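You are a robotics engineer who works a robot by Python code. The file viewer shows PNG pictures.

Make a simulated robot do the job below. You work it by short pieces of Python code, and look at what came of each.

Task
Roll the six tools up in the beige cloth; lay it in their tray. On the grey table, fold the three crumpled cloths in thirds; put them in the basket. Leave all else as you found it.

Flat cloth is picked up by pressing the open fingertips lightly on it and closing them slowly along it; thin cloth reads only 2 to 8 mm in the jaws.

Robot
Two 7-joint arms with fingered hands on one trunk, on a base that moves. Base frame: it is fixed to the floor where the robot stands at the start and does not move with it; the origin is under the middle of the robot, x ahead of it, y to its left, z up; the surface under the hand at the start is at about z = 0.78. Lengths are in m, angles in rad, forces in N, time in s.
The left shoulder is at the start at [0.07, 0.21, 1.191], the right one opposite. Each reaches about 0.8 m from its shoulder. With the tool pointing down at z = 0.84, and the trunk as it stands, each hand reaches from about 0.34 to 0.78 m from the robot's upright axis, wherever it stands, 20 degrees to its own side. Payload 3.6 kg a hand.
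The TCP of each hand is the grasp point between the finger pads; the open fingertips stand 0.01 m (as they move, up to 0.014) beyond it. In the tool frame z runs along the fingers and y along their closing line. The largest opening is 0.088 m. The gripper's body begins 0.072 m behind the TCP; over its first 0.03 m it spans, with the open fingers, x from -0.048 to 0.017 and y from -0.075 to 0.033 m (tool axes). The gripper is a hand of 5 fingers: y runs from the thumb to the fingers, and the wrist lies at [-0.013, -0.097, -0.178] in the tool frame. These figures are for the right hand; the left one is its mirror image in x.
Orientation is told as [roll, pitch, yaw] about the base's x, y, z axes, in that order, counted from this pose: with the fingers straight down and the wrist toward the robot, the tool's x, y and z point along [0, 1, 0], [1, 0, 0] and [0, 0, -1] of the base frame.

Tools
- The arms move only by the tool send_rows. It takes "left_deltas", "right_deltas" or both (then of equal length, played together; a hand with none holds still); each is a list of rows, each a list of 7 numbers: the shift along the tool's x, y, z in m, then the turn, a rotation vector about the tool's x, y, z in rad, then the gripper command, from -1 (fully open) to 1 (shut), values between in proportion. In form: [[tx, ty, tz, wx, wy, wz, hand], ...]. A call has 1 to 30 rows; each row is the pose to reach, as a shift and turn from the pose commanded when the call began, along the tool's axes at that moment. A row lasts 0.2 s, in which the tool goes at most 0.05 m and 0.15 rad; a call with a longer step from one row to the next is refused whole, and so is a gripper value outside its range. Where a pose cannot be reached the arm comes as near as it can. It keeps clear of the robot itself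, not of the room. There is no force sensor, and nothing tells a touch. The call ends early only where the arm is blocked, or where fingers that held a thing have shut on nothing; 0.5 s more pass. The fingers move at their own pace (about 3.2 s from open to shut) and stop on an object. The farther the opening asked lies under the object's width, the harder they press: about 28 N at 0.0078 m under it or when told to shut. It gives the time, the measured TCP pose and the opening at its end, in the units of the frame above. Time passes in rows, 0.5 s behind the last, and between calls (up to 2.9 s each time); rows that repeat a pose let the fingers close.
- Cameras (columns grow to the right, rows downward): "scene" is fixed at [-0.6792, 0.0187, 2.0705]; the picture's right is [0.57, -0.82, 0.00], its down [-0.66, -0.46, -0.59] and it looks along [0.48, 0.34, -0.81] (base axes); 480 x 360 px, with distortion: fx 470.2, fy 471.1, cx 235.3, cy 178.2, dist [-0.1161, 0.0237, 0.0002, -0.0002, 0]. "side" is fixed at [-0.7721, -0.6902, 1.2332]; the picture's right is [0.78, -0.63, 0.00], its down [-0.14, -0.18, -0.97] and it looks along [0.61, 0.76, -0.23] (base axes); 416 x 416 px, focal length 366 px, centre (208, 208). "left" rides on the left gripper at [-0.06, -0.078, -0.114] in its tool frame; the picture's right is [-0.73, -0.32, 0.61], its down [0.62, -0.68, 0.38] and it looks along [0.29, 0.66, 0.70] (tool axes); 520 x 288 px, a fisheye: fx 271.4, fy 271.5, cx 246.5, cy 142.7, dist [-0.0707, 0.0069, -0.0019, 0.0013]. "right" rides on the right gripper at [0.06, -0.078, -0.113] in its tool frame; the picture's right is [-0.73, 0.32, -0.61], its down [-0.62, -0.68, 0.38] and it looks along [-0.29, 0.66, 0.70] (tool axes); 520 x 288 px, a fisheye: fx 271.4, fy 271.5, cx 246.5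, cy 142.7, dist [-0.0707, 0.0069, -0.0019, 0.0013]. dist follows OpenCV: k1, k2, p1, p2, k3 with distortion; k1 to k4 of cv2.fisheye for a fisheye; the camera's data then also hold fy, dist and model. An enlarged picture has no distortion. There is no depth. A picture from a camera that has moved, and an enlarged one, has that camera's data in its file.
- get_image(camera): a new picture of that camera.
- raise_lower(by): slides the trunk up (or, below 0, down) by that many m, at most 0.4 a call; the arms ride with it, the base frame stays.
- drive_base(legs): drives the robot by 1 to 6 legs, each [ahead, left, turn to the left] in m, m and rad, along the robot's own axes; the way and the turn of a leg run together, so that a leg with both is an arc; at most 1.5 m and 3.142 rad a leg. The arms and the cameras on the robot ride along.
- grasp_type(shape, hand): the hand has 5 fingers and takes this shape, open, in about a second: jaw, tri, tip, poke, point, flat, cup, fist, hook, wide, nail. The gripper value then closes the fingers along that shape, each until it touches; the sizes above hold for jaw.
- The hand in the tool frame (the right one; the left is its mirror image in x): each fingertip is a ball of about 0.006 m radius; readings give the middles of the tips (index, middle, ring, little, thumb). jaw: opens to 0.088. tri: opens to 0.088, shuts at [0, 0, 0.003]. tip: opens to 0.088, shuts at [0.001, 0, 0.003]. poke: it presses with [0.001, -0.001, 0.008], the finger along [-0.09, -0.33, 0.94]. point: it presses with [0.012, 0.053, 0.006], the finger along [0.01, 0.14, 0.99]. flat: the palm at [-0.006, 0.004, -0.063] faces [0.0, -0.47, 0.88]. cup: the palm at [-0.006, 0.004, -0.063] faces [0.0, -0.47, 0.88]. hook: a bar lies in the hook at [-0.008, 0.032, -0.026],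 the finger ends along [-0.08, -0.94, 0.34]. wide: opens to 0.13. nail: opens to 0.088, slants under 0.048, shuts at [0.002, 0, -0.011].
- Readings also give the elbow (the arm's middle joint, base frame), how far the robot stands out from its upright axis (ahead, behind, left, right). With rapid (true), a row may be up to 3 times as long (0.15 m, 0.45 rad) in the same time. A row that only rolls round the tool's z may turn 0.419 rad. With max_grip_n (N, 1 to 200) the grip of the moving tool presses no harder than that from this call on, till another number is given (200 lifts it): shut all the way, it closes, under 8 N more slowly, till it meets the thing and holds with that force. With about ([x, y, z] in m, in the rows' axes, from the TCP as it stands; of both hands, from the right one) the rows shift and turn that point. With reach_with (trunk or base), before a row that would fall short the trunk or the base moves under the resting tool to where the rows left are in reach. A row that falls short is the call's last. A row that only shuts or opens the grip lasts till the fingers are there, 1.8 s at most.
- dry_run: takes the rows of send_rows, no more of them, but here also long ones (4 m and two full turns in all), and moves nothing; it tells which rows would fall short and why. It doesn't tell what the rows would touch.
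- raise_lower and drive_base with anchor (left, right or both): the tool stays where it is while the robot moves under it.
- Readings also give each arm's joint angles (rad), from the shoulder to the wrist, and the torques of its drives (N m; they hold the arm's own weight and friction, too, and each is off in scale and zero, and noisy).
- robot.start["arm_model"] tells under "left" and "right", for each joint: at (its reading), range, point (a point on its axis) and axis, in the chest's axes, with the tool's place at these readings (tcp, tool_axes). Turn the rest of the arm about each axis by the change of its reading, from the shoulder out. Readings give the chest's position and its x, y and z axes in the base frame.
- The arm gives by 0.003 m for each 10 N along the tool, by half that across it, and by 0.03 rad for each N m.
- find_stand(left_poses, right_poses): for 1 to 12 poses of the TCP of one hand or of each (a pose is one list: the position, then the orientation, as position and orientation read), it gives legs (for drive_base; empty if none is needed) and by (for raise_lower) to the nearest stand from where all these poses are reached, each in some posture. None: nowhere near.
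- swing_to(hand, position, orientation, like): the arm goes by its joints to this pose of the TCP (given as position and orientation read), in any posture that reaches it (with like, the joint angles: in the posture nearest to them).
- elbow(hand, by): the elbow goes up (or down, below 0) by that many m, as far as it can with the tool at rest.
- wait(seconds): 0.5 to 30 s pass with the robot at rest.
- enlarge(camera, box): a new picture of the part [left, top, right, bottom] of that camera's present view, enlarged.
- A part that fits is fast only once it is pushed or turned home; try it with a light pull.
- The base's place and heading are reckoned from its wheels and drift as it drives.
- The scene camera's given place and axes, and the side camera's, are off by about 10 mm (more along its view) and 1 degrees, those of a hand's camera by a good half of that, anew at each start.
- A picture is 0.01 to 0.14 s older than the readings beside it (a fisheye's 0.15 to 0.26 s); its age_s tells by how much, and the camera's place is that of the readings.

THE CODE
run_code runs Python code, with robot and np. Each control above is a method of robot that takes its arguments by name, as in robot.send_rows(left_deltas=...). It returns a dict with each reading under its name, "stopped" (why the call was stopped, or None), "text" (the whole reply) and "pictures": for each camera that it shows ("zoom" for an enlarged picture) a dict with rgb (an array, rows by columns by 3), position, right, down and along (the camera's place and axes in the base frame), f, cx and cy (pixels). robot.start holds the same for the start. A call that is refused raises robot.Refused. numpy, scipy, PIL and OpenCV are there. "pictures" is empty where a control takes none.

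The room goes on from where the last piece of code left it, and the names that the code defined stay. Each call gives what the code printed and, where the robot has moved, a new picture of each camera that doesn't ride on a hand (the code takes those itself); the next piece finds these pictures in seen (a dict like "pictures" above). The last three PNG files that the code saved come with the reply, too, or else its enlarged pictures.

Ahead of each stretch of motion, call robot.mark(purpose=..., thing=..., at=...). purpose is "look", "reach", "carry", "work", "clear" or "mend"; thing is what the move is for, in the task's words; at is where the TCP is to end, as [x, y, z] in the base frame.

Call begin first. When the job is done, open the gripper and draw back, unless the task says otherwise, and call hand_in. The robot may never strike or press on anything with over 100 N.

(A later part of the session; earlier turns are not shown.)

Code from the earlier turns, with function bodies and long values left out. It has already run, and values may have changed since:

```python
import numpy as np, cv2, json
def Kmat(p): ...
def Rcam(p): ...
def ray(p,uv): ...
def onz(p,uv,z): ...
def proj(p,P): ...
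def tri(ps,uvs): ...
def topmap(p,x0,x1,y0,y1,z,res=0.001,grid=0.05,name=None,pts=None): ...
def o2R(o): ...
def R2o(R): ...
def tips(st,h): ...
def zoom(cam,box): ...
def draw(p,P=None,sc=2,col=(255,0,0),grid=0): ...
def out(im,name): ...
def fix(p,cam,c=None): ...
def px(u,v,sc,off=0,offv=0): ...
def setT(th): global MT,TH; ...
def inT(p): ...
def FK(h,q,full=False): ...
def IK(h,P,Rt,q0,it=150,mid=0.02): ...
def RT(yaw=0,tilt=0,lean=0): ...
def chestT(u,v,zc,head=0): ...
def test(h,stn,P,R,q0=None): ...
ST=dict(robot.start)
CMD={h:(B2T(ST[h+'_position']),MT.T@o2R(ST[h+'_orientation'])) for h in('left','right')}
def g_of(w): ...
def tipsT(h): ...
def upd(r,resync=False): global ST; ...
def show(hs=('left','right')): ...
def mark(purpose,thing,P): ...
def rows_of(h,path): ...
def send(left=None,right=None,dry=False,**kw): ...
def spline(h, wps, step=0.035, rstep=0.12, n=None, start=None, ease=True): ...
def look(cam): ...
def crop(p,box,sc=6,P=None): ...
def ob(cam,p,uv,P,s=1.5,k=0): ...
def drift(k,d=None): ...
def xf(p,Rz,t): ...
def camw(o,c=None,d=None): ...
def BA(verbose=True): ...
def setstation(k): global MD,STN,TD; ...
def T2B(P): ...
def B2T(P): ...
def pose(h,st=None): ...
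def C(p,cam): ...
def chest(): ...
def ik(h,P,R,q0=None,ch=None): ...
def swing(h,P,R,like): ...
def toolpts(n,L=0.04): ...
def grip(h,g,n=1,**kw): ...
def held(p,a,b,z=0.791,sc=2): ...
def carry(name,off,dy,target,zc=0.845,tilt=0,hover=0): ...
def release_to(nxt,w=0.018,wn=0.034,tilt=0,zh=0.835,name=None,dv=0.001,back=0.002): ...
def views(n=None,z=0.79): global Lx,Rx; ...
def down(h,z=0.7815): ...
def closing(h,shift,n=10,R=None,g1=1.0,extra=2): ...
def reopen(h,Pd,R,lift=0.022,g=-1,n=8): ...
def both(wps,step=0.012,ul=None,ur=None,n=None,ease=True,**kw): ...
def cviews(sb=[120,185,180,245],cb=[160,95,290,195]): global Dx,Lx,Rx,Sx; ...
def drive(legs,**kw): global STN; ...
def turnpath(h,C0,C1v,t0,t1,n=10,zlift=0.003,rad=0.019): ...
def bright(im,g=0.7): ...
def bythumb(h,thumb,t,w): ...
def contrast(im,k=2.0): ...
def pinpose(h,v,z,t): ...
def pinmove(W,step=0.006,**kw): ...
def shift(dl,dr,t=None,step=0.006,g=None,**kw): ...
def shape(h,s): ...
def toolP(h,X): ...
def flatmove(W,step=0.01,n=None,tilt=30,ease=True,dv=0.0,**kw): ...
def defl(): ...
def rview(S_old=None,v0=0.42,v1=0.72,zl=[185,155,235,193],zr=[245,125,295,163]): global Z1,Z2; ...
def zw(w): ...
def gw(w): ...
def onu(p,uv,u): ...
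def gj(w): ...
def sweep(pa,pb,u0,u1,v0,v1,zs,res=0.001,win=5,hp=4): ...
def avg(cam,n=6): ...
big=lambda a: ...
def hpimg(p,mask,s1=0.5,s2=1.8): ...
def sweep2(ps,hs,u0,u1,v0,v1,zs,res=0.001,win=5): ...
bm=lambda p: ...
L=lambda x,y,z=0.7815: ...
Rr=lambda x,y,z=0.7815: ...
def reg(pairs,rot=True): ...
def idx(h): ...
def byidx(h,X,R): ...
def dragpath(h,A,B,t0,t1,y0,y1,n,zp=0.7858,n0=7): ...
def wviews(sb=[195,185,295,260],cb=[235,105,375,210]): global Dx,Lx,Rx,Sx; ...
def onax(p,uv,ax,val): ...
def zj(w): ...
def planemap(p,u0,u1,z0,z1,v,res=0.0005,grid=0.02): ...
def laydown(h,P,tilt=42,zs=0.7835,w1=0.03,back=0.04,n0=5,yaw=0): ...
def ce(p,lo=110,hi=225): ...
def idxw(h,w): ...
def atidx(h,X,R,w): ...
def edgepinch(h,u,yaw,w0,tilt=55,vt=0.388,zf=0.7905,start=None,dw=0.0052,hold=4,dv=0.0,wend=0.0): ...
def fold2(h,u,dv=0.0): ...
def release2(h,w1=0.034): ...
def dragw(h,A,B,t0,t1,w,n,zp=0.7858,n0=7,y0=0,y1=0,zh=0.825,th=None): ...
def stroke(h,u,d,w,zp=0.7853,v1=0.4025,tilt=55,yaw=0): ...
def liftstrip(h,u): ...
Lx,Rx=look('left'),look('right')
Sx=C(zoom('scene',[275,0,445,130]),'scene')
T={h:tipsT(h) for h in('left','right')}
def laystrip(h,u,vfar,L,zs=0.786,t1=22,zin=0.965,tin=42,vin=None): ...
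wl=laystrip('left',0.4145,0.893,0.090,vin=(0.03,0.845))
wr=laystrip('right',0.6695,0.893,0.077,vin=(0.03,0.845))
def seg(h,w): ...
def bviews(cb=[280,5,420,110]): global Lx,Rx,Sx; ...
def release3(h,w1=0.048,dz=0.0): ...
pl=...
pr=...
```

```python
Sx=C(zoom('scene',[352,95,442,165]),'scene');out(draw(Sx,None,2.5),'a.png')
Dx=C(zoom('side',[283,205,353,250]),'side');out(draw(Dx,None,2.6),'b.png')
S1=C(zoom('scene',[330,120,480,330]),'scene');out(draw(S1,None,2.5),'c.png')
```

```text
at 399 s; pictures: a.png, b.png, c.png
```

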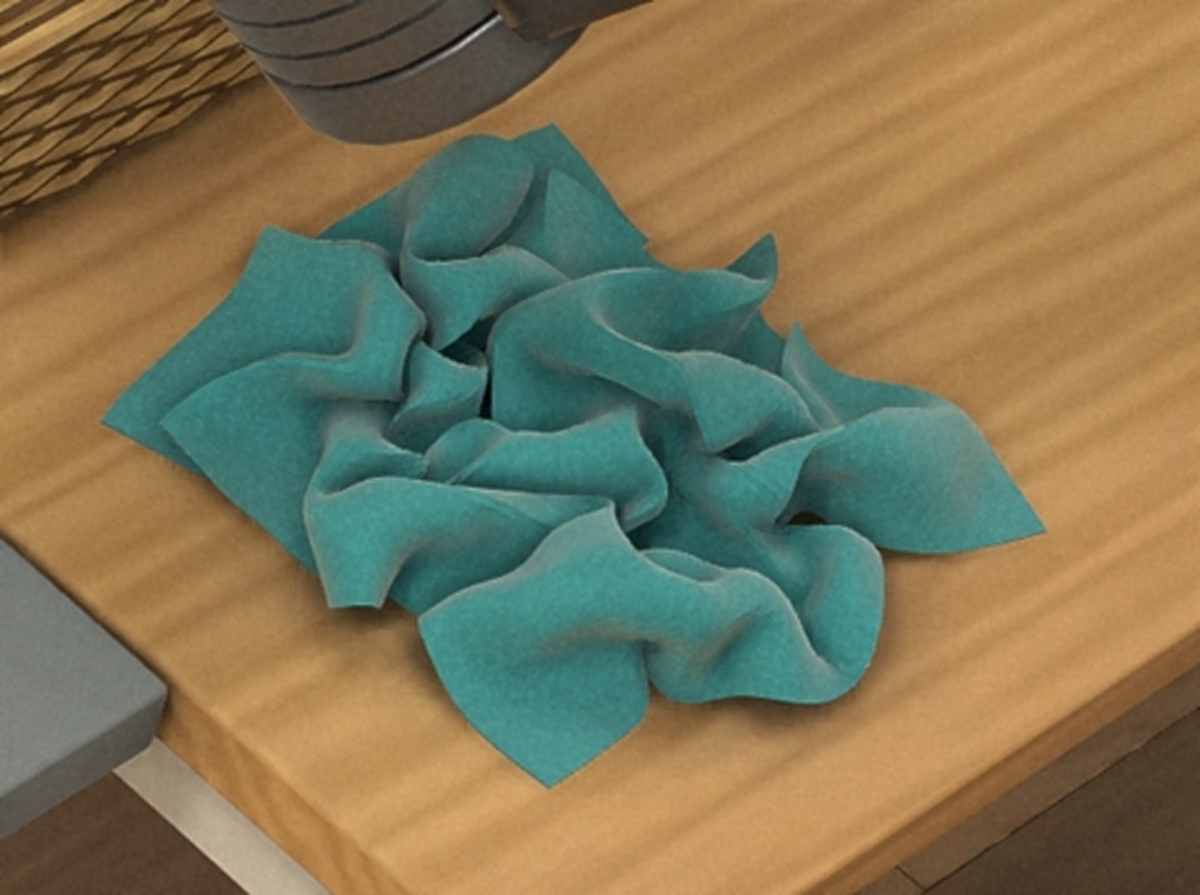

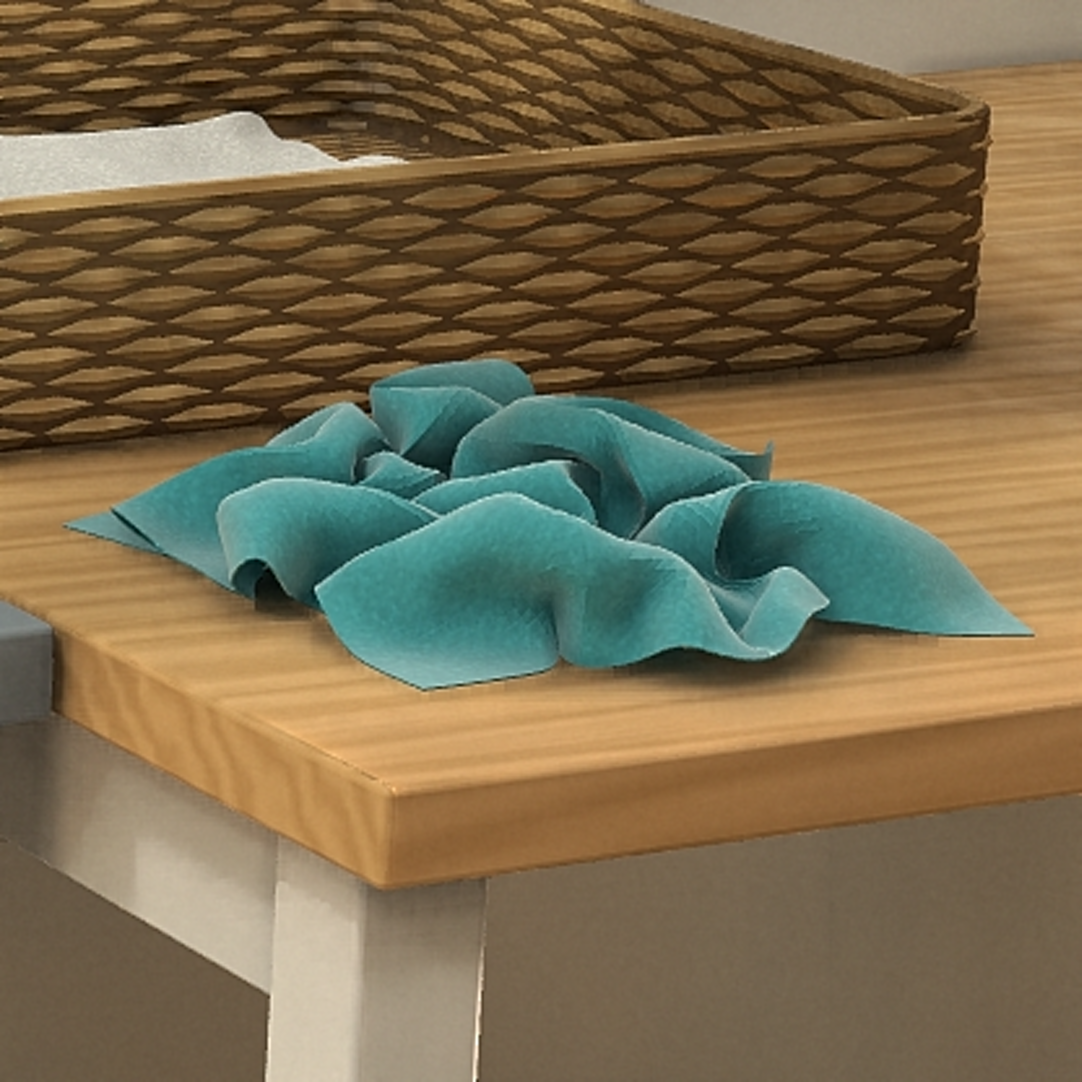

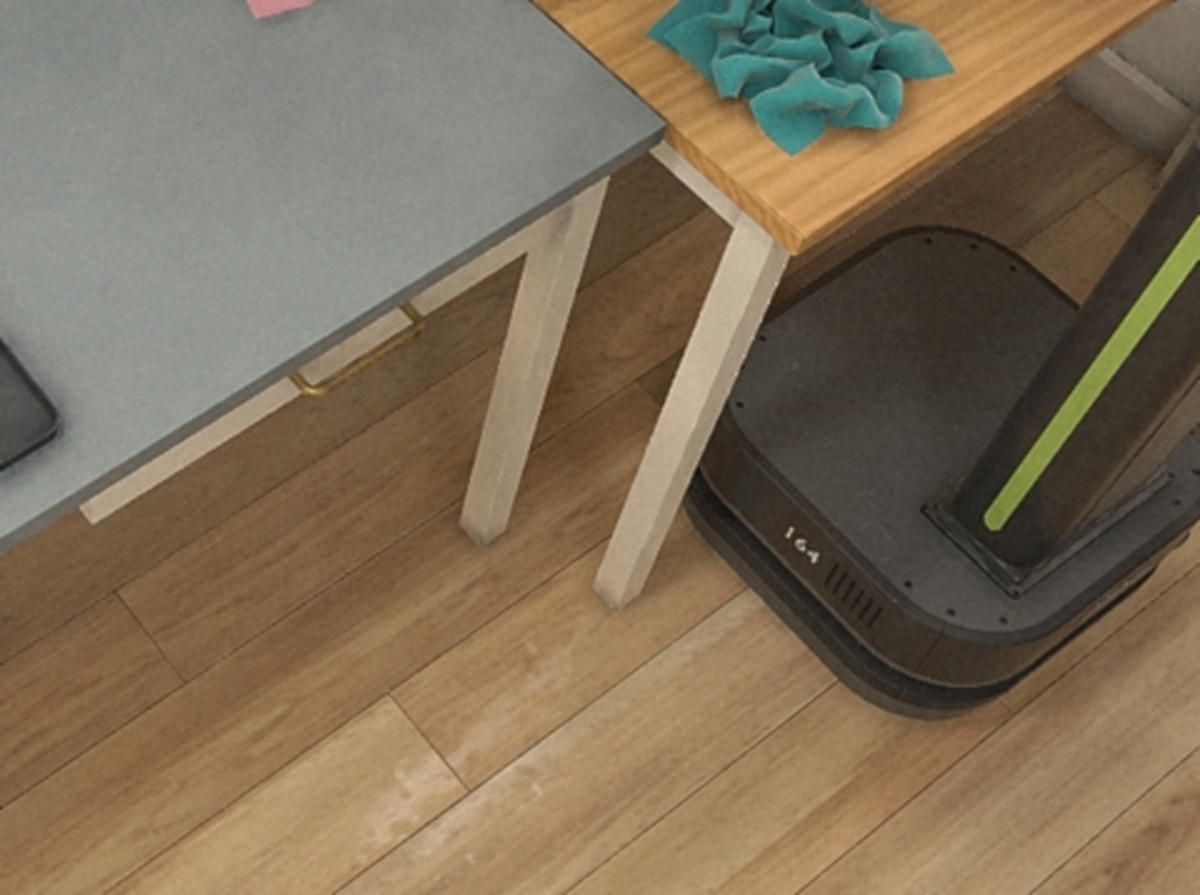

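```python
out(topmap(Sx,0.29,0.62,0.23,0.53,0.783,0.0003,0.02),'a.png')
for n,s_,d_ in [('NL',(550,787),(425,689)),('NR',(1046,531),(1034,634)),('NLleft',(419,620),(315,591)),('NLnear',(648,703),(556,664)),('NLtop',(612,503),(510,493)),('NRtop',(950,403),(835,488)),('NRin',(812,435),(742,484)),('midedge',(850,690),(780,655)),('FL',(102,422),(64,525))]:
    print(n,tri([Sx,Dx],[px(*s_,2.5),px(*d_,2.6)]))
print('edge',[np.ravel(onz(Dx,px(*uv,2.6),0.7805)).round(4).tolist() for uv in [(392,790),(700,750),(1070,703)]],[np.ravel(onz(Sx,px(*uv,2.5),0.7805)).round(4).tolist() for uv in [(830,875),(1000,762),(1190,635)]])
print('base',[np.ravel(onz(S1,px(*uv,2.5),0.02))[:2].round(3).tolist() for uv in [(688,515),(750,588),(850,690),(900,714),(950,716),(1000,695)]],[np.ravel(onz(S1,px(*uv,2.5),0.0))[:2].round(3).tolist() for uv in [(594,587),(612,610),(642,592),(458,523),(477,546),(506,529)]],B2T(np.r_[ST['robot x, y, heading'][:2],0]))
```

```text
NL (array([0.36520886, 0.31321621, 0.78076617]), [0.0002, 0.0002])
NR (array([0.54635073, 0.29732261, 0.78083867]), [0.0003, 0.0003])
NLleft (array([0.37034543, 0.37232744, 0.79083732]), [0.0004, 0.0004])
NLnear (array([0.40891236, 0.31827018, 0.78121625]), [0.0005, 0.0005])
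NLtop (array([0.42262703, 0.35972068, 0.81689574]), [0.0009, 0.0009])
NRtop (array([0.51419851, 0.33100946, 0.82021883]), [0.0082, 0.0082])
NRin (array([0.4864696 , 0.34503682, 0.81684252]), [0.0006, 0.0006])
midedge (array([0.45376448, 0.28630876, 0.78755747]), [0.0018, 0.0018])
FL (array([0.35822171, 0.48296935, 0.7809504 ]), [0.0002, 0.0002])
edge [[0.3105, 0.2463, 0.7805], [0.4015, 0.2462, 0.7805], [0.5152, 0.2454, 0.7805]] [[0.4045, 0.2478, 0.7805], [0.4718, 0.2479, 0.7805], [0.5494, 0.2482, 0.7805]]
base [[0.469, 0.315], [0.461, 0.207], [0.462, 0.055], [0.486, 0.004], [0.529, -0.029], [0.593, -0.044]] [[0.326, 0.315], [0.323, 0.282], [0.367, 0.279], [0.251, 0.469], [0.25, 0.433], [0.292, 0.431]] [0.65834389 0.164393   0.        ]
at 399 s; pictures: a.png
```

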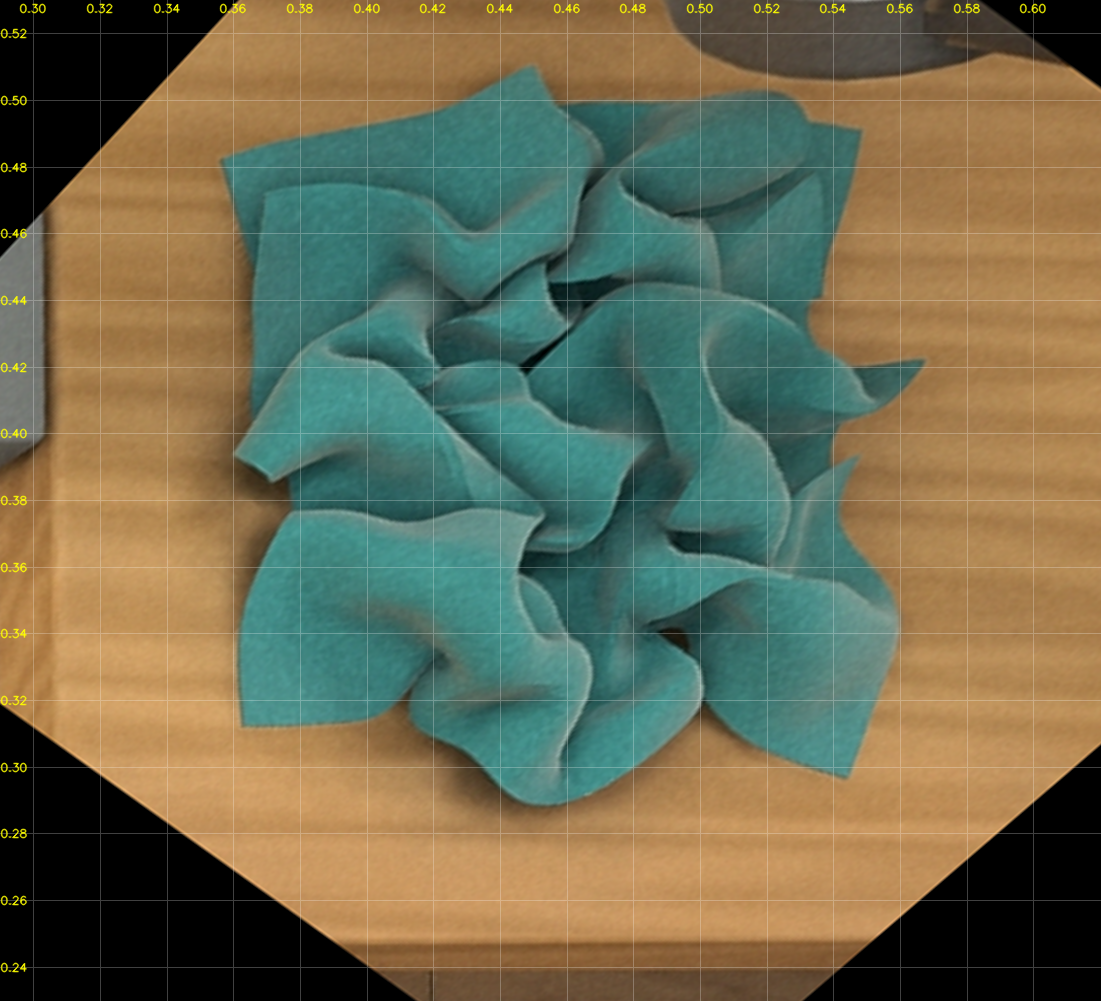

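```python
def base():
    x,y,th=ST['robot x, y, heading'];b=B2T(np.array([x,y,0.]));d=B2T(np.array([x+np.cos(th),y+np.sin(th),0.]))-b
    return b[0],b[1],np.arctan2(-d[0],d[1])
def legsto(*pts):
    u,v,th=base();L=[]
    for (u1,v1) in pts:
        d=np.array([u1-u,v1-v]);dt=-th;m=th+dt/2
        L.append([d@[-np.sin(m),np.cos(m)],d@[-np.cos(m),-np.sin(m)],dt]);u,v,th=u1,v1,0
    return L
print(base(),legsto((0.455,-0.252)))
mark('reach','teal cloth',(0.53,0.285,0.775))
drive(legsto((0.455,-0.252)));print(base());show()
Lx,Rx=look('left'),look('right');out(np.vstack([draw(Lx),draw(Rx)]),'a.png')
```

```text
(np.float64(0.6583438929849752), np.float64(0.16439300498251508), np.float64(-0.023374831385662945)) [[np.float64(-0.41874107706377683), np.float64(0.19846355784405859), np.float64(0.023374831385662945)]]
(np.float64(0.45525597218971664), np.float64(-0.25759915895783425), np.float64(-0.0003748313856625883))
left [0.3629 0.2764 0.9502] err mm [0. 0. 0.] deg [-0. -0.  0.] w 0.0751 q [0.644, 0.571, -1.031, 1.986, 0.051, -1.384, 1.124] tq [8.06, 2.16, 2.85, 4.02, -0.37, 0.23, -0.07] elb [ 0.1  -0.01  1.06]
right [0.5333 0.2791 0.9505] err mm [0. 0. 0.] deg [0. 0. 0.] w 0.0762 q [0.634, 0.51, -1.014, 1.955, 0.037, -1.375, 1.073] tq [8.07, 0.42, 2.37, 6.44, -0.57, 0.11, -0.03] elb [ 0.8  -0.01  1.05]
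t 402.0 chest [ 0.457 -0.252  1.265] stopped None
at 402 s; pictures: scene, side, a.png
```

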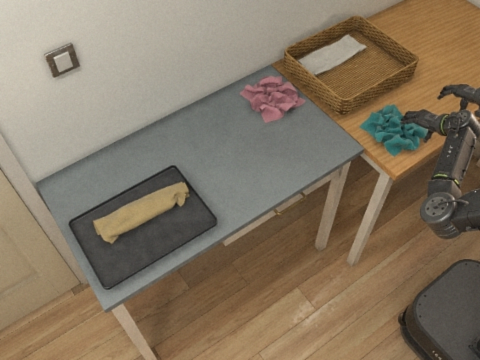

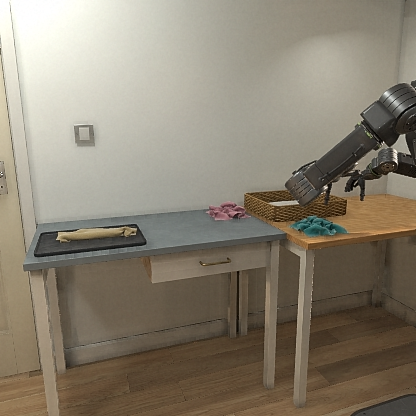

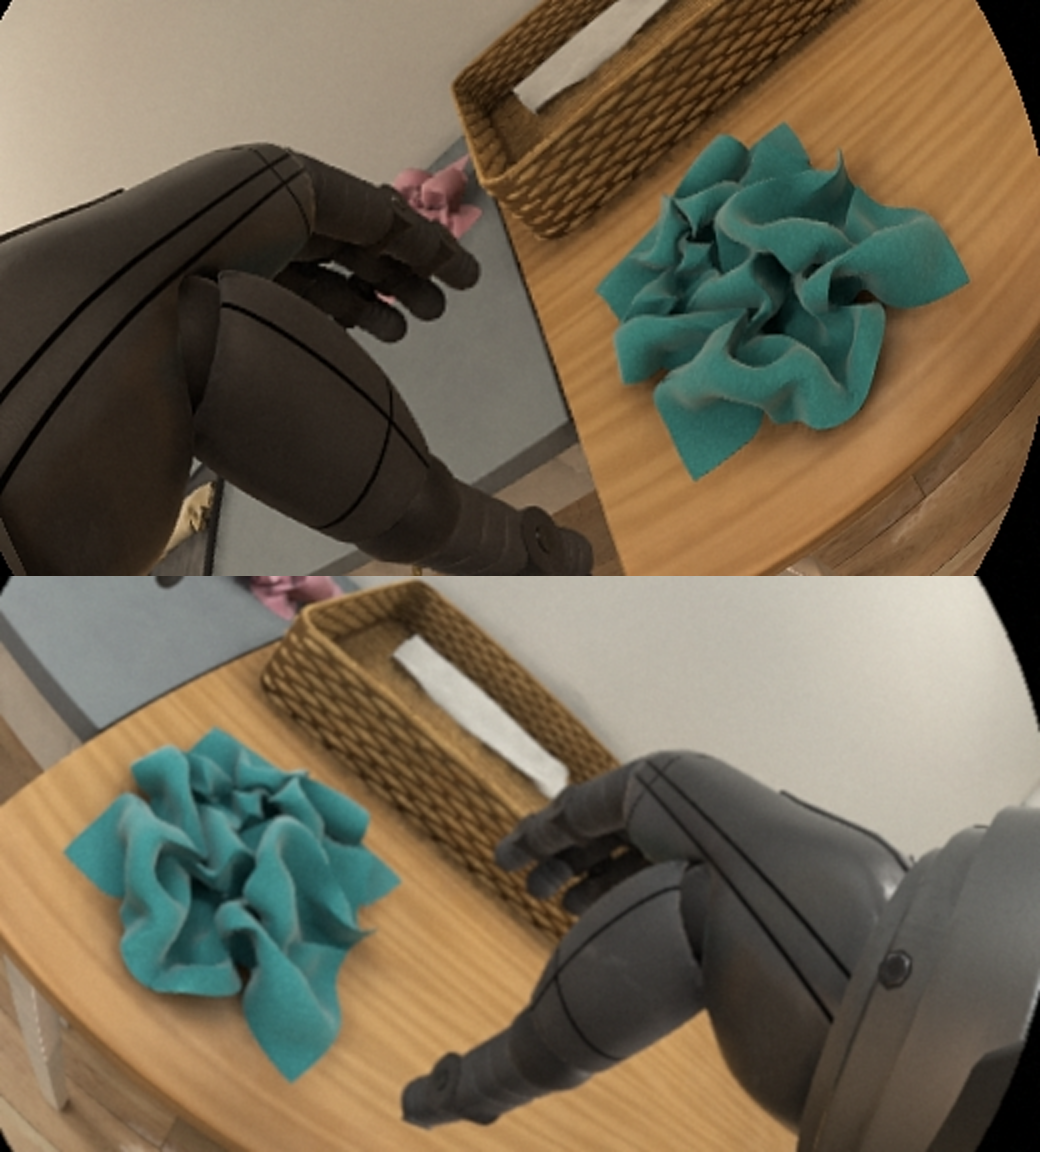

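```python
tr=dict(NL=(0.3645,0.3128),NR=(0.546,0.297),FL=(0.3575,0.483),FR=(0.549,0.4915))
pr_=[]
for cam,p,off,d in(('L',Lx,0,dict(NL=(696,480),NR=(970,282),FL=(596,290),FR=(784,122))),('R',Rx,576,dict(NL=(64,851),NR=(291,1081),FL=(216,727),FR=(400,881)))):
    for k,uv in d.items():
        X=np.ravel(onz(p,px(uv[0],uv[1]-off,2),0.7812));print(cam,k,X.round(4),(np.array(tr[k])-X[:2]).round(4));pr_.append((X,np.r_[tr[k],0]))
print('edge',[np.ravel(onz(Lx,px(*uv,2),0.7805))[:2].round(4).tolist() for uv in [(790,556),(900,476),(1000,372)]],[np.ravel(onz(Rx,px(uv[0],uv[1]-576,2),0.7805))[:2].round(4).tolist() for uv in [(20,958),(100,1050),(210,1140)]])
```

```text
L NL [0.3584 0.3126 0.7812] [0.0061 0.0002]
L NR [0.5388 0.293  0.7812] [0.0072 0.004 ]
L FL [0.3552 0.4844 0.7812] [ 0.0023 -0.0014]
L FR [0.547  0.4894 0.7812] [0.002  0.0021]
R NL [0.358  0.3121 0.7812] [0.0065 0.0007]
R NR [0.5382 0.2936 0.7812] [0.0078 0.0034]
R FL [0.3568 0.4818 0.7812] [0.0007 0.0012]
R FR [0.5455 0.484  0.7812] [0.0035 0.0075]
edge [[0.3843, 0.2466], [0.4465, 0.2451], [0.5173, 0.2455]] [[0.3821, 0.2456], [0.4446, 0.2403], [0.5132, 0.237]]
at 402 s; pictures: none, as the robot has not moved
```

```python
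reg(pr_)
VW=0.247
def dragw(h,A,B,t0,t1,w,n,zp=0.7858,n0=7,y0=0,y1=0,zh=0.825,th=None,pre=[]):
    R=RT(y0,t0);Rh=RT(y0,t0 if th is None else th)
    a=spline(h,pre+[atidx(h,[A[0],A[1]-0.002,zh],Rh,w),atidx(h,[A[0],A[1],zp],R,w)],n=n0)
    ww=np.ones(n);ww[0]=ww[-1]=0.4;ww[1]=ww[-2]=0.8;f=np.cumsum(ww)/ww.sum();b=[]
    for x in f:
        b.append(atidx(h,np.r_[np.array(A)+(np.array(B)-A)*x,zp],RT(y0+(y1-y0)*x,t0+(t1-t0)*x),w))
    return a,b
al,bl=dragw('left',(0.386,0.3405),(0.362,VW+0.0065),-4,55,0.088,13,zp=0.785,n0=10,y0=-12,y1=-6,zh=0.83)
ar,br=dragw('right',(0.525,0.3265),(0.548,VW+0.0065),2,55,0.088,13,zp=0.785,n0=10,y0=8,y1=8,zh=0.83)
for p,q in zip(al+bl,ar+br):
    print([(x[0]+x[1]@np.array([0,-0.05,0.001])).round(3).tolist() for x in(p,q)],np.linalg.norm((p[0]+p[1]@[-0.06,-0.078,-0.114])-(q[0]+q[1]@[0.06,-0.078,-0.114])).round(3))
print(send(al+bl,ar+br,dry=True)[:300])
```

```text
shift [0.0045 0.0022] rot deg 1.38 res mm [[0.4, -0.1], [-0.3, 0.4], [0.1, 1.3], [0.1, 2.4], [-0.0, -0.7], [-0.9, 1.0], [1.7, -1.3], [-1.1, -3.0]]
[[0.372, 0.229, 0.931], [0.542, 0.234, 0.931]] 0.052
[[0.37, 0.231, 0.919], [0.542, 0.232, 0.917]] 0.055
[[0.368, 0.234, 0.903], [0.542, 0.23, 0.899]] 0.06
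[[0.366, 0.236, 0.886], [0.542, 0.228, 0.881]] 0.065
[[0.364, 0.239, 0.87], [0.543, 0.227, 0.862]] 0.07
[[0.362, 0.241, 0.853], [0.543, 0.226, 0.844]] 0.075
[[0.36, 0.242, 0.836], [0.544, 0.226, 0.826]] 0.079
[[0.36, 0.243, 0.816], [0.544, 0.227, 0.806]] 0.079
[[0.36, 0.244, 0.801], [0.544, 0.228, 0.791]] 0.079
[[0.36, 0.244, 0.794], [0.544, 0.228, 0.784]] 0.079
[[0.36, 0.241, 0.79], [0.545, 0.226, 0.78]] 0.081
[[0.359, 0.234, 0.783], [0.546, 0.221, 0.774]] 0.085
[[0.358, 0.227, 0.774], [0.548, 0.216, 0.766]] 0.09
[[0.357, 0.221, 0.765], [0.55, 0.211, 0.758]] 0.094
[[0.356, 0.215, 0.756], [0.551, 0.207, 0.75]] 0.098
[[0.355, 0.21, 0.748], [0.553, 0.204, 0.743]] 0.102
[[0.354, 0.206, 0.74], [0.555, 0.201, 0.735]] 0.105
[[0.354, 0.202, 0.732], [0.556, 0.199, 0.729]] 0.109
[[0.353, 0.2, 0.724], [0.557, 0.198, 0.722]] 0.111
[[0.352, 0.198, 0.717], [0.559, 0.197, 0.716]] 0.114
[[0.352, 0.196, 0.711], [0.56, 0.196, 0.71]] 0.116
[[0.351, 0.196, 0.706], [0.561, 0.196, 0.706]] 0.117
[[0.351, 0.195, 0.704], [0.561, 0.196, 0.704]] 0.118
every row is in reach
left fingertips at the last pose, as now bent (base frame): [[0.443, 0.125, 0.779], [0.431, 0.132, 0.779], [0.417, 0.135, 0.781], [0.4, 0.131, 0.788], [0.416, 0.082, 0.708]]
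right fingertips at the last pose, as now bent (base frame): [[0.617, 0.059, 0.779], [0.631, 0.056, 0.77
at 402 s; pictures: scene, side
```

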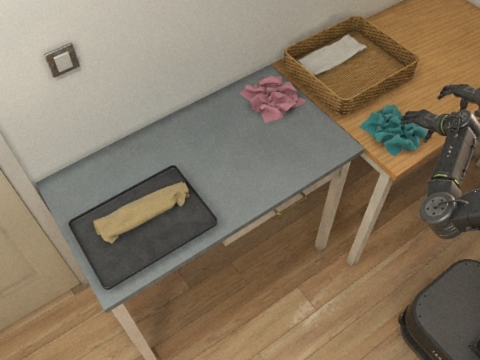

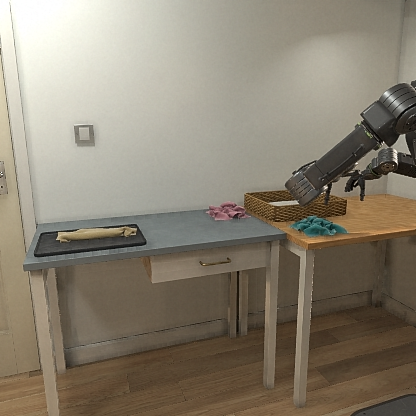

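```python
mark('reach','teal cloth',br[-1][0])
send(al+bl,ar+br);show();wviews(sb=[280,195,380,275],cb=[355,100,465,190])
out(topmap(Sx,0.28,0.64,0.18,0.50,0.783,0.0004,0.02),'b.png');print(tipsT('left').round(4),tipsT('right').round(4))
```

```text
left [0.3538 0.2229 0.747 ] err mm [ 0.  -0.2  1.2] deg [ 0.2  0.1 -0.1] w 0.0855 q [0.103, 0.335, -0.962, 1.096, -1.955, -0.909, 2.517] tq [2.17, 1.84, -0.02, 2.47, 0.09, 0.27, -0.11] elb [ 0.19 -0.14  0.97]
right [0.5566 0.2224 0.7471] err mm [-0.7 -1.   1.3] deg [0.3 0.1 0.1] w 0.0881 q [0.18, 0.33, -1.147, 1.084, -1.778, -1.016, 2.44] tq [3.51, 0.39, -0.29, 5.4, -0.26, -0.44, -0.05] elb [ 0.76 -0.11  0.97]
t 407.4 chest [ 0.477 -0.252  1.264] stopped None
[[0.3616 0.2527 0.7865]
 [0.3477 0.2538 0.7861]
 [0.3341 0.2535 0.7884]
 [0.3182 0.2411 0.7952]
 [0.351  0.1954 0.7051]] [[0.5475 0.2519 0.7871]
 [0.5602 0.2544 0.785 ]
 [0.5762 0.2533 0.7885]
 [0.5902 0.2412 0.7935]
 [0.5609 0.1947 0.7054]]
at 408 s; pictures: scene, side, a.png, c.png, b.png
```

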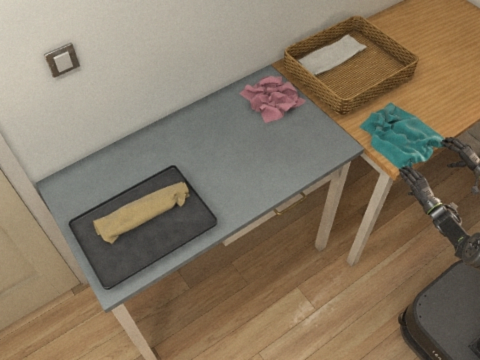

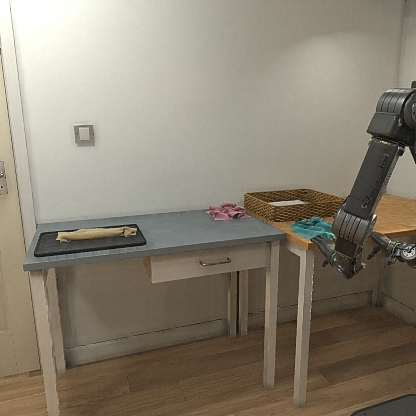

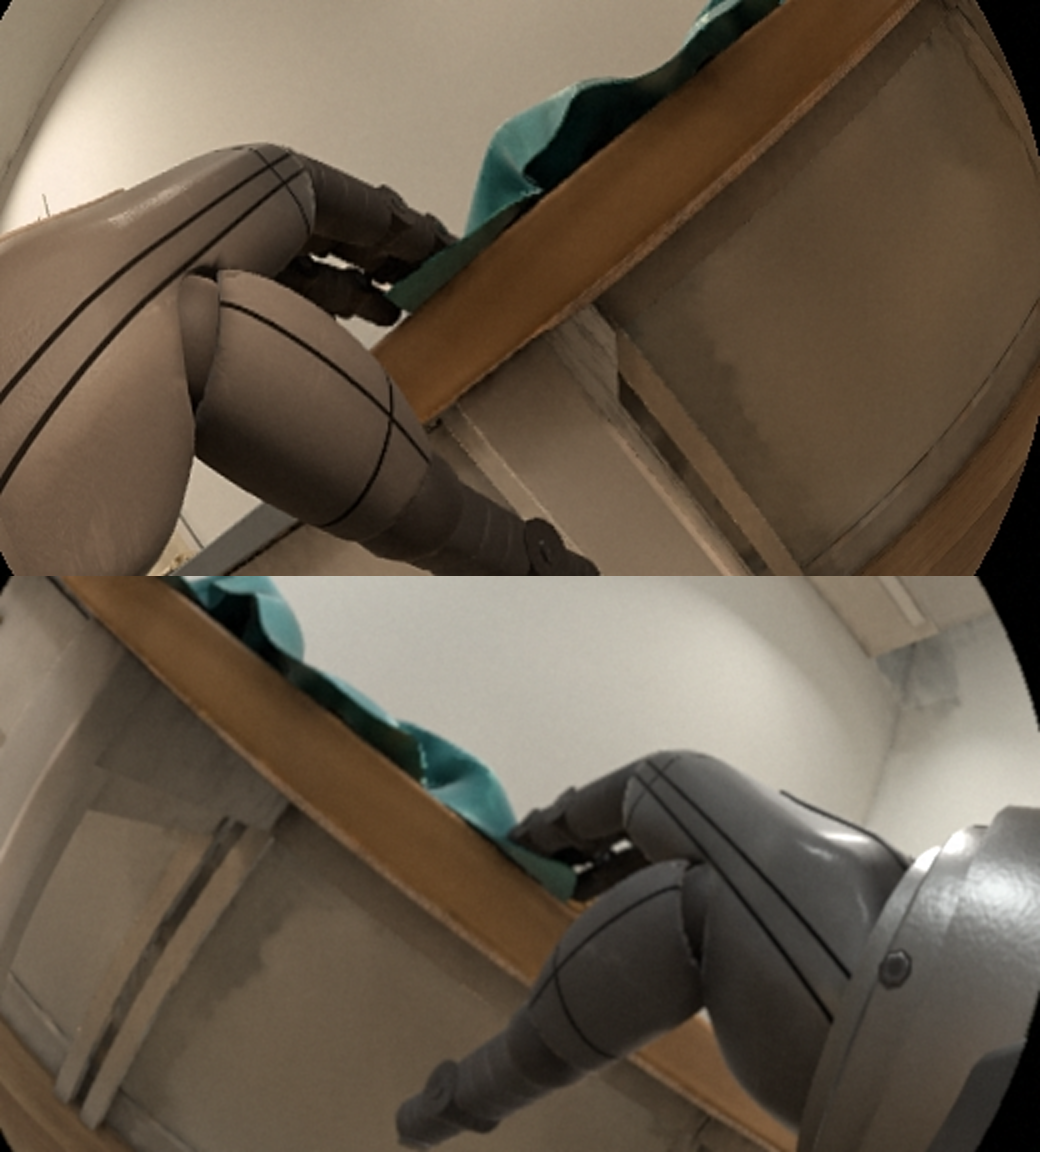

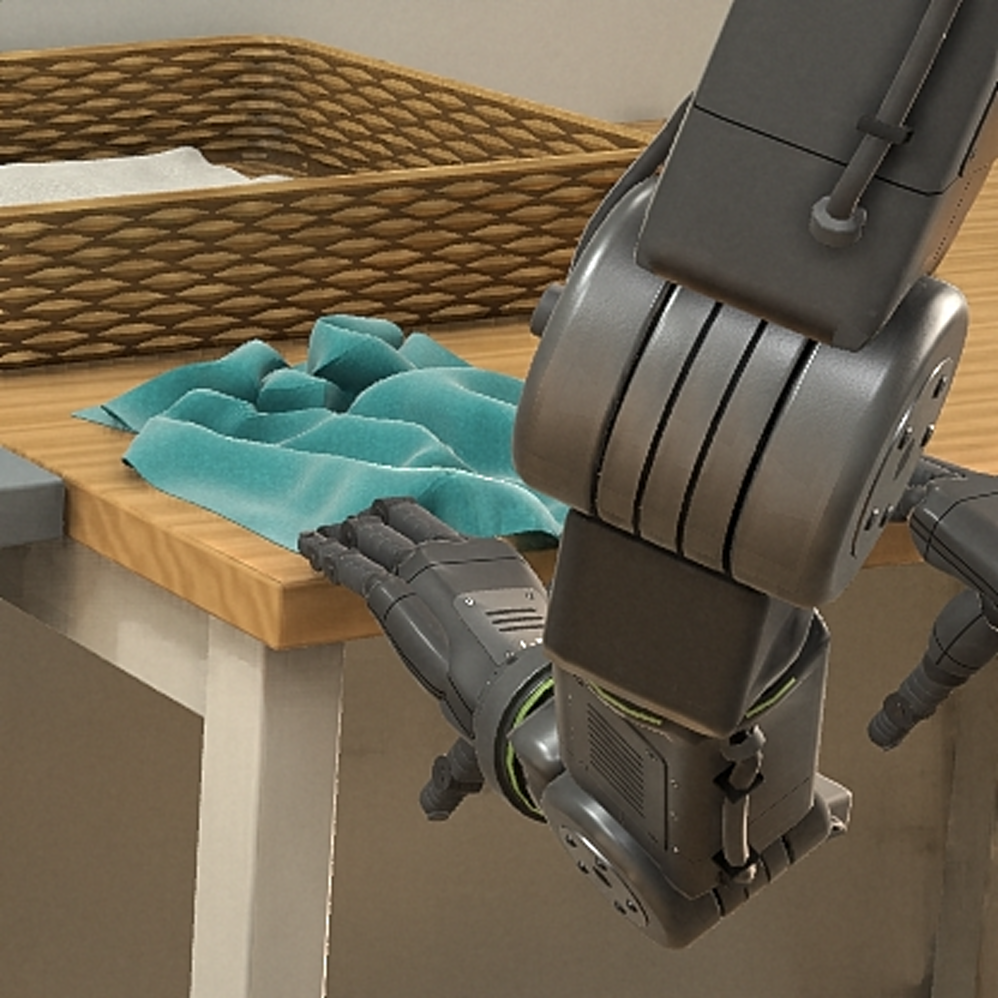

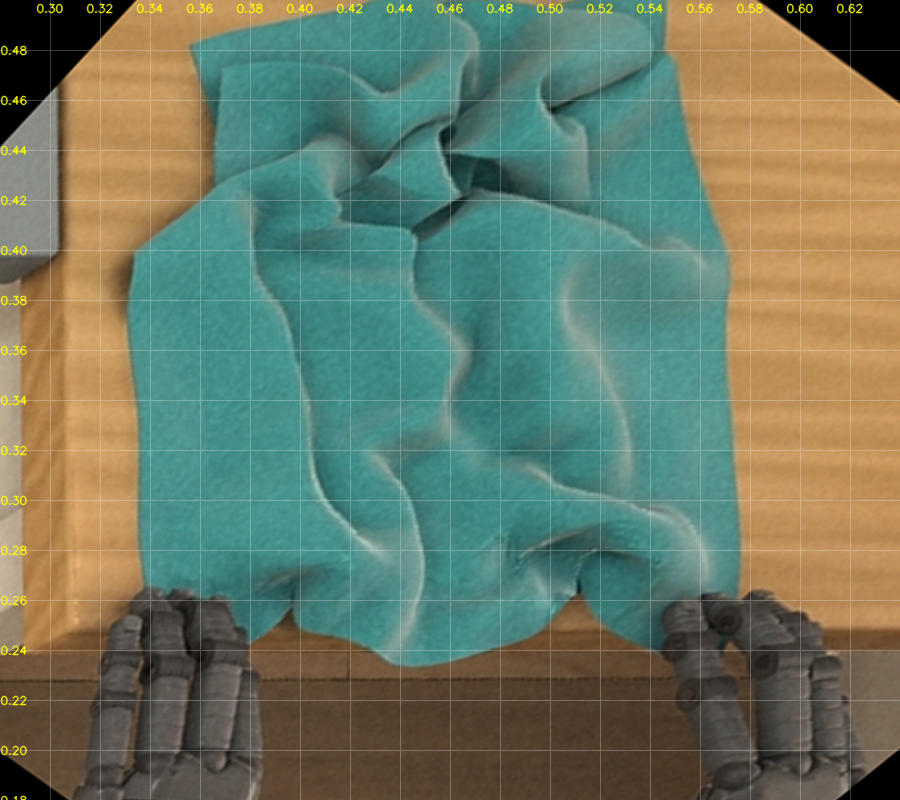

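```python
a=C(zoom('left',[170,105,260,175]),'left');b=C(zoom('right',[220,110,310,180]),'right')
out(np.hstack([draw(a,None,1.8),draw(b,None,1.8)]),'a.png')
s1=C(zoom('scene',[392,155,428,185]),'scene');s2=C(zoom('scene',[432,128,468,158]),'scene')
out(np.hstack([draw(s1,None,1.9),draw(s2,None,1.9)]),'b.png')
```

```text
at 408 s; pictures: a.png, b.png
```

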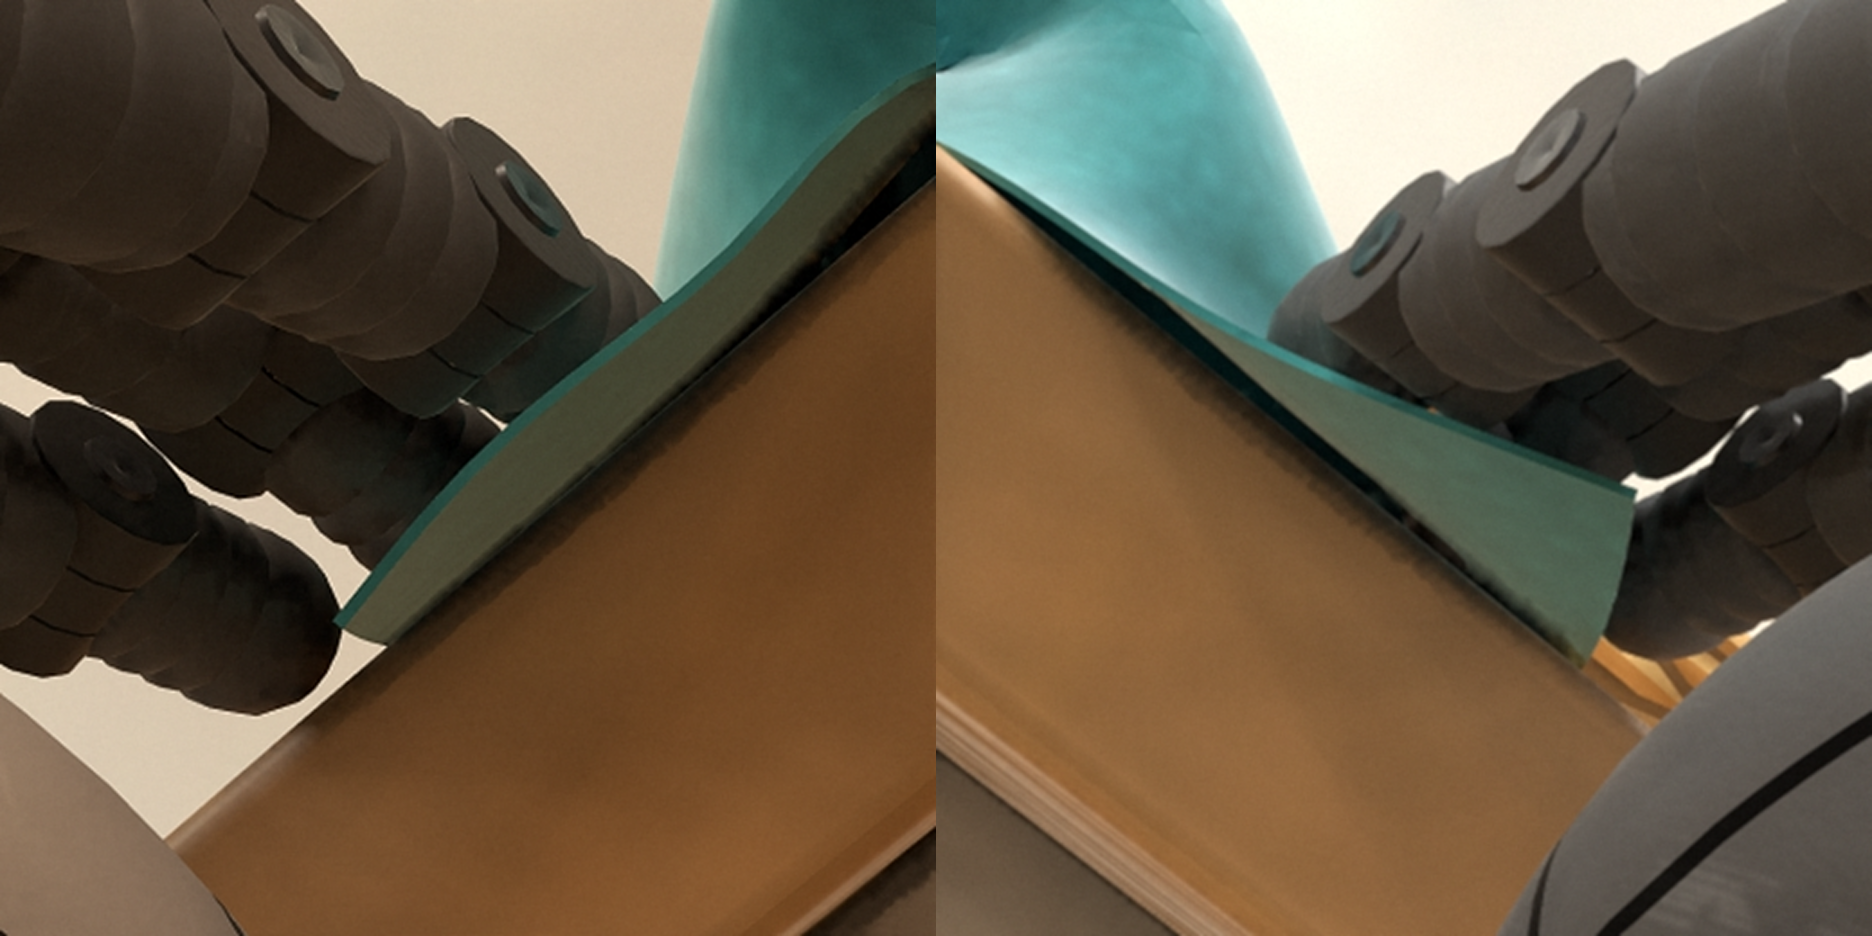

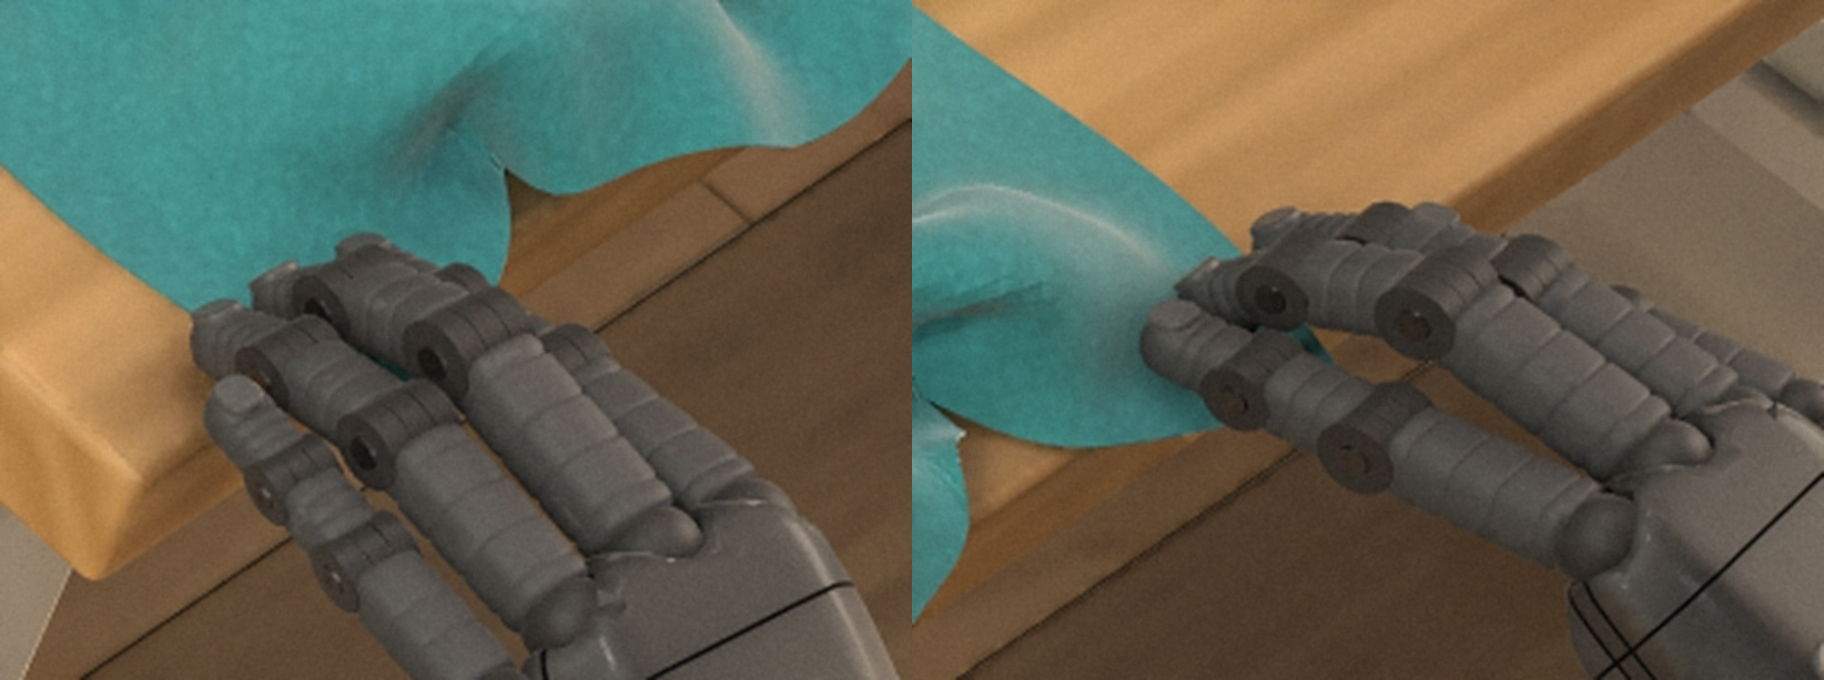

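```python
print('L side@edge',onax(a,px(388,645,1.8),1,VW),'corner',[np.ravel(onax(a,px(337,624,1.8),0,u)).round(4).tolist() for u in (0.338,0.341,0.344)])
print('R side@edge',onax(b,px(1585,665,1.8,936),1,VW),'corner',[np.ravel(onax(b,px(1636,494,1.8,936),0,u)).round(4).tolist() for u in (0.566,0.569,0.572)])
for uv in [(480,465),(600,358),(700,285)]: print([np.ravel(onax(a,px(*uv,1.8),1,v)).round(4).tolist() for v in (0.228,0.235)])
for uv in [(1450,425),(1300,358),(1150,290)]: print([np.ravel(onax(b,px(*uv,1.8,936),1,v)).round(4).tolist() for v in (0.232,0.24)])
print(onz(s2,px(1225,428,1.9,912),0.783),onz(s2,px(1333,362,1.9,912),0.784),onz(s2,px(1240,255,1.9,912),0.783),onz(s1,px(500,283,1.9),0.783),onz(s1,px(408,378,1.9),0.783),onz(s1,px(190,315,1.9),0.783))
```

```text
L side@edge [0.3426 0.247  0.7805] corner [[0.338, 0.255, 0.7853], [0.341, 0.2468, 0.7834], [0.344, 0.2386, 0.7815]]
R side@edge [0.5732 0.247  0.7797] corner [[0.566, 0.237, 0.7886], [0.569, 0.2468, 0.7909], [0.572, 0.2565, 0.7932]]
[[0.3591, 0.228, 0.7803], [0.3572, 0.235, 0.782]]
[[0.3675, 0.228, 0.7803], [0.3659, 0.235, 0.7821]]
[[0.3738, 0.228, 0.7798], [0.3726, 0.235, 0.7814]]
[[0.5524, 0.232, 0.7833], [0.5543, 0.24, 0.785]]
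[[0.5426, 0.232, 0.7807], [0.5439, 0.24, 0.7823]]
[[0.5329, 0.232, 0.7782], [0.5338, 0.24, 0.7796]]
[0.54406133 0.23787376 0.783     ] [0.56750037 0.2367284  0.784     ] [0.57394353 0.26048929 0.783     ] [0.37954928 0.2423256  0.783     ] [0.35506388 0.23789337 0.783     ] [0.33727095 0.26508025 0.783     ]
at 408 s; pictures: none, as the robot has not moved
```

```python
def stroke(h,u,d,w,zp=0.7853,v1=0.4025,tilt=55,yaw=0,n=6,w0=None):
    R=RT(yaw,tilt);w0=w if w0 is None else w0
    a=spline(h,[atidx(h,[u,v1+0.3*d,0.794],R,0.6*w0+0.4*w),atidx(h,[u,v1+d,0.793],R,w),atidx(h,[u,v1+d,zp],R,w)],n=n)
    return a+[atidx(h,[u,v1+d*f,zp],R,w) for f in (0.85,0.5,0.15,0.0)]
pl=stroke('left',0.363,0.0135,0.054,zp=0.785,v1=VW+0.0055,yaw=-6,n=9,w0=0.088);pr=stroke('right',0.549,0.012,0.054,zp=0.785,v1=VW+0.006,yaw=8,n=9,w0=0.088)
mark('reach','teal cloth',pr[-1][0])
send(pl,pr);show()
a=C(zoom('left',[170,115,280,215]),'left');b=C(zoom('right',[210,120,320,220]),'right')
out(np.hstack([draw(a,None,1.8),draw(b,None,1.8)]),'a.png')
s1=C(zoom('scene',[392,155,428,185]),'scene');s2=C(zoom('scene',[432,128,468,158]),'scene')
out(np.hstack([draw(s1,None,1.9),draw(s2,None,1.9)]),'b.png')
Sx=C(zoom('scene',[355,100,465,190]),'scene');out(topmap(Sx,0.28,0.64,0.18,0.40,0.783,0.0003,0.02),'c.png');print(tipsT('left').round(4),tipsT('right').round(4))
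```

```text
left [0.3557 0.2316 0.761 ] err mm [-0.1 -0.2  1.3] deg [ 0.1  0.1 -0. ] w 0.0544 q [0.103, 0.353, -0.942, 1.164, -1.918, -0.871, 2.461] tq [2.63, 2.91, 0.55, 3.34, -0.04, 0.01, -0.11] elb [ 0.18 -0.14  0.97]
right [0.557  0.2316 0.7601] err mm [ 0.  -0.9  0.4] deg [0.2 0.1 0.1] w 0.0562 q [0.185, 0.353, -1.127, 1.148, -1.749, -0.983, 2.393] tq [3.38, 0.63, -0.39, 5.19, -0.36, -0.42, -0.02] elb [ 0.76 -0.11  0.97]
t 411.0 chest [ 0.477 -0.251  1.264] stopped None
[[0.363  0.2527 0.7876]
 [0.3494 0.2533 0.7864]
 [0.3347 0.2522 0.788 ]
 [0.3213 0.2472 0.7961]
 [0.3531 0.2146 0.7314]] [[0.5489 0.2523 0.7861]
 [0.5627 0.2539 0.7865]
 [0.577  0.2533 0.7872]
 [0.5902 0.2449 0.7884]
 [0.5594 0.2152 0.7306]]
at 411 s; pictures: scene, side, a.png, b.png, c.png
```

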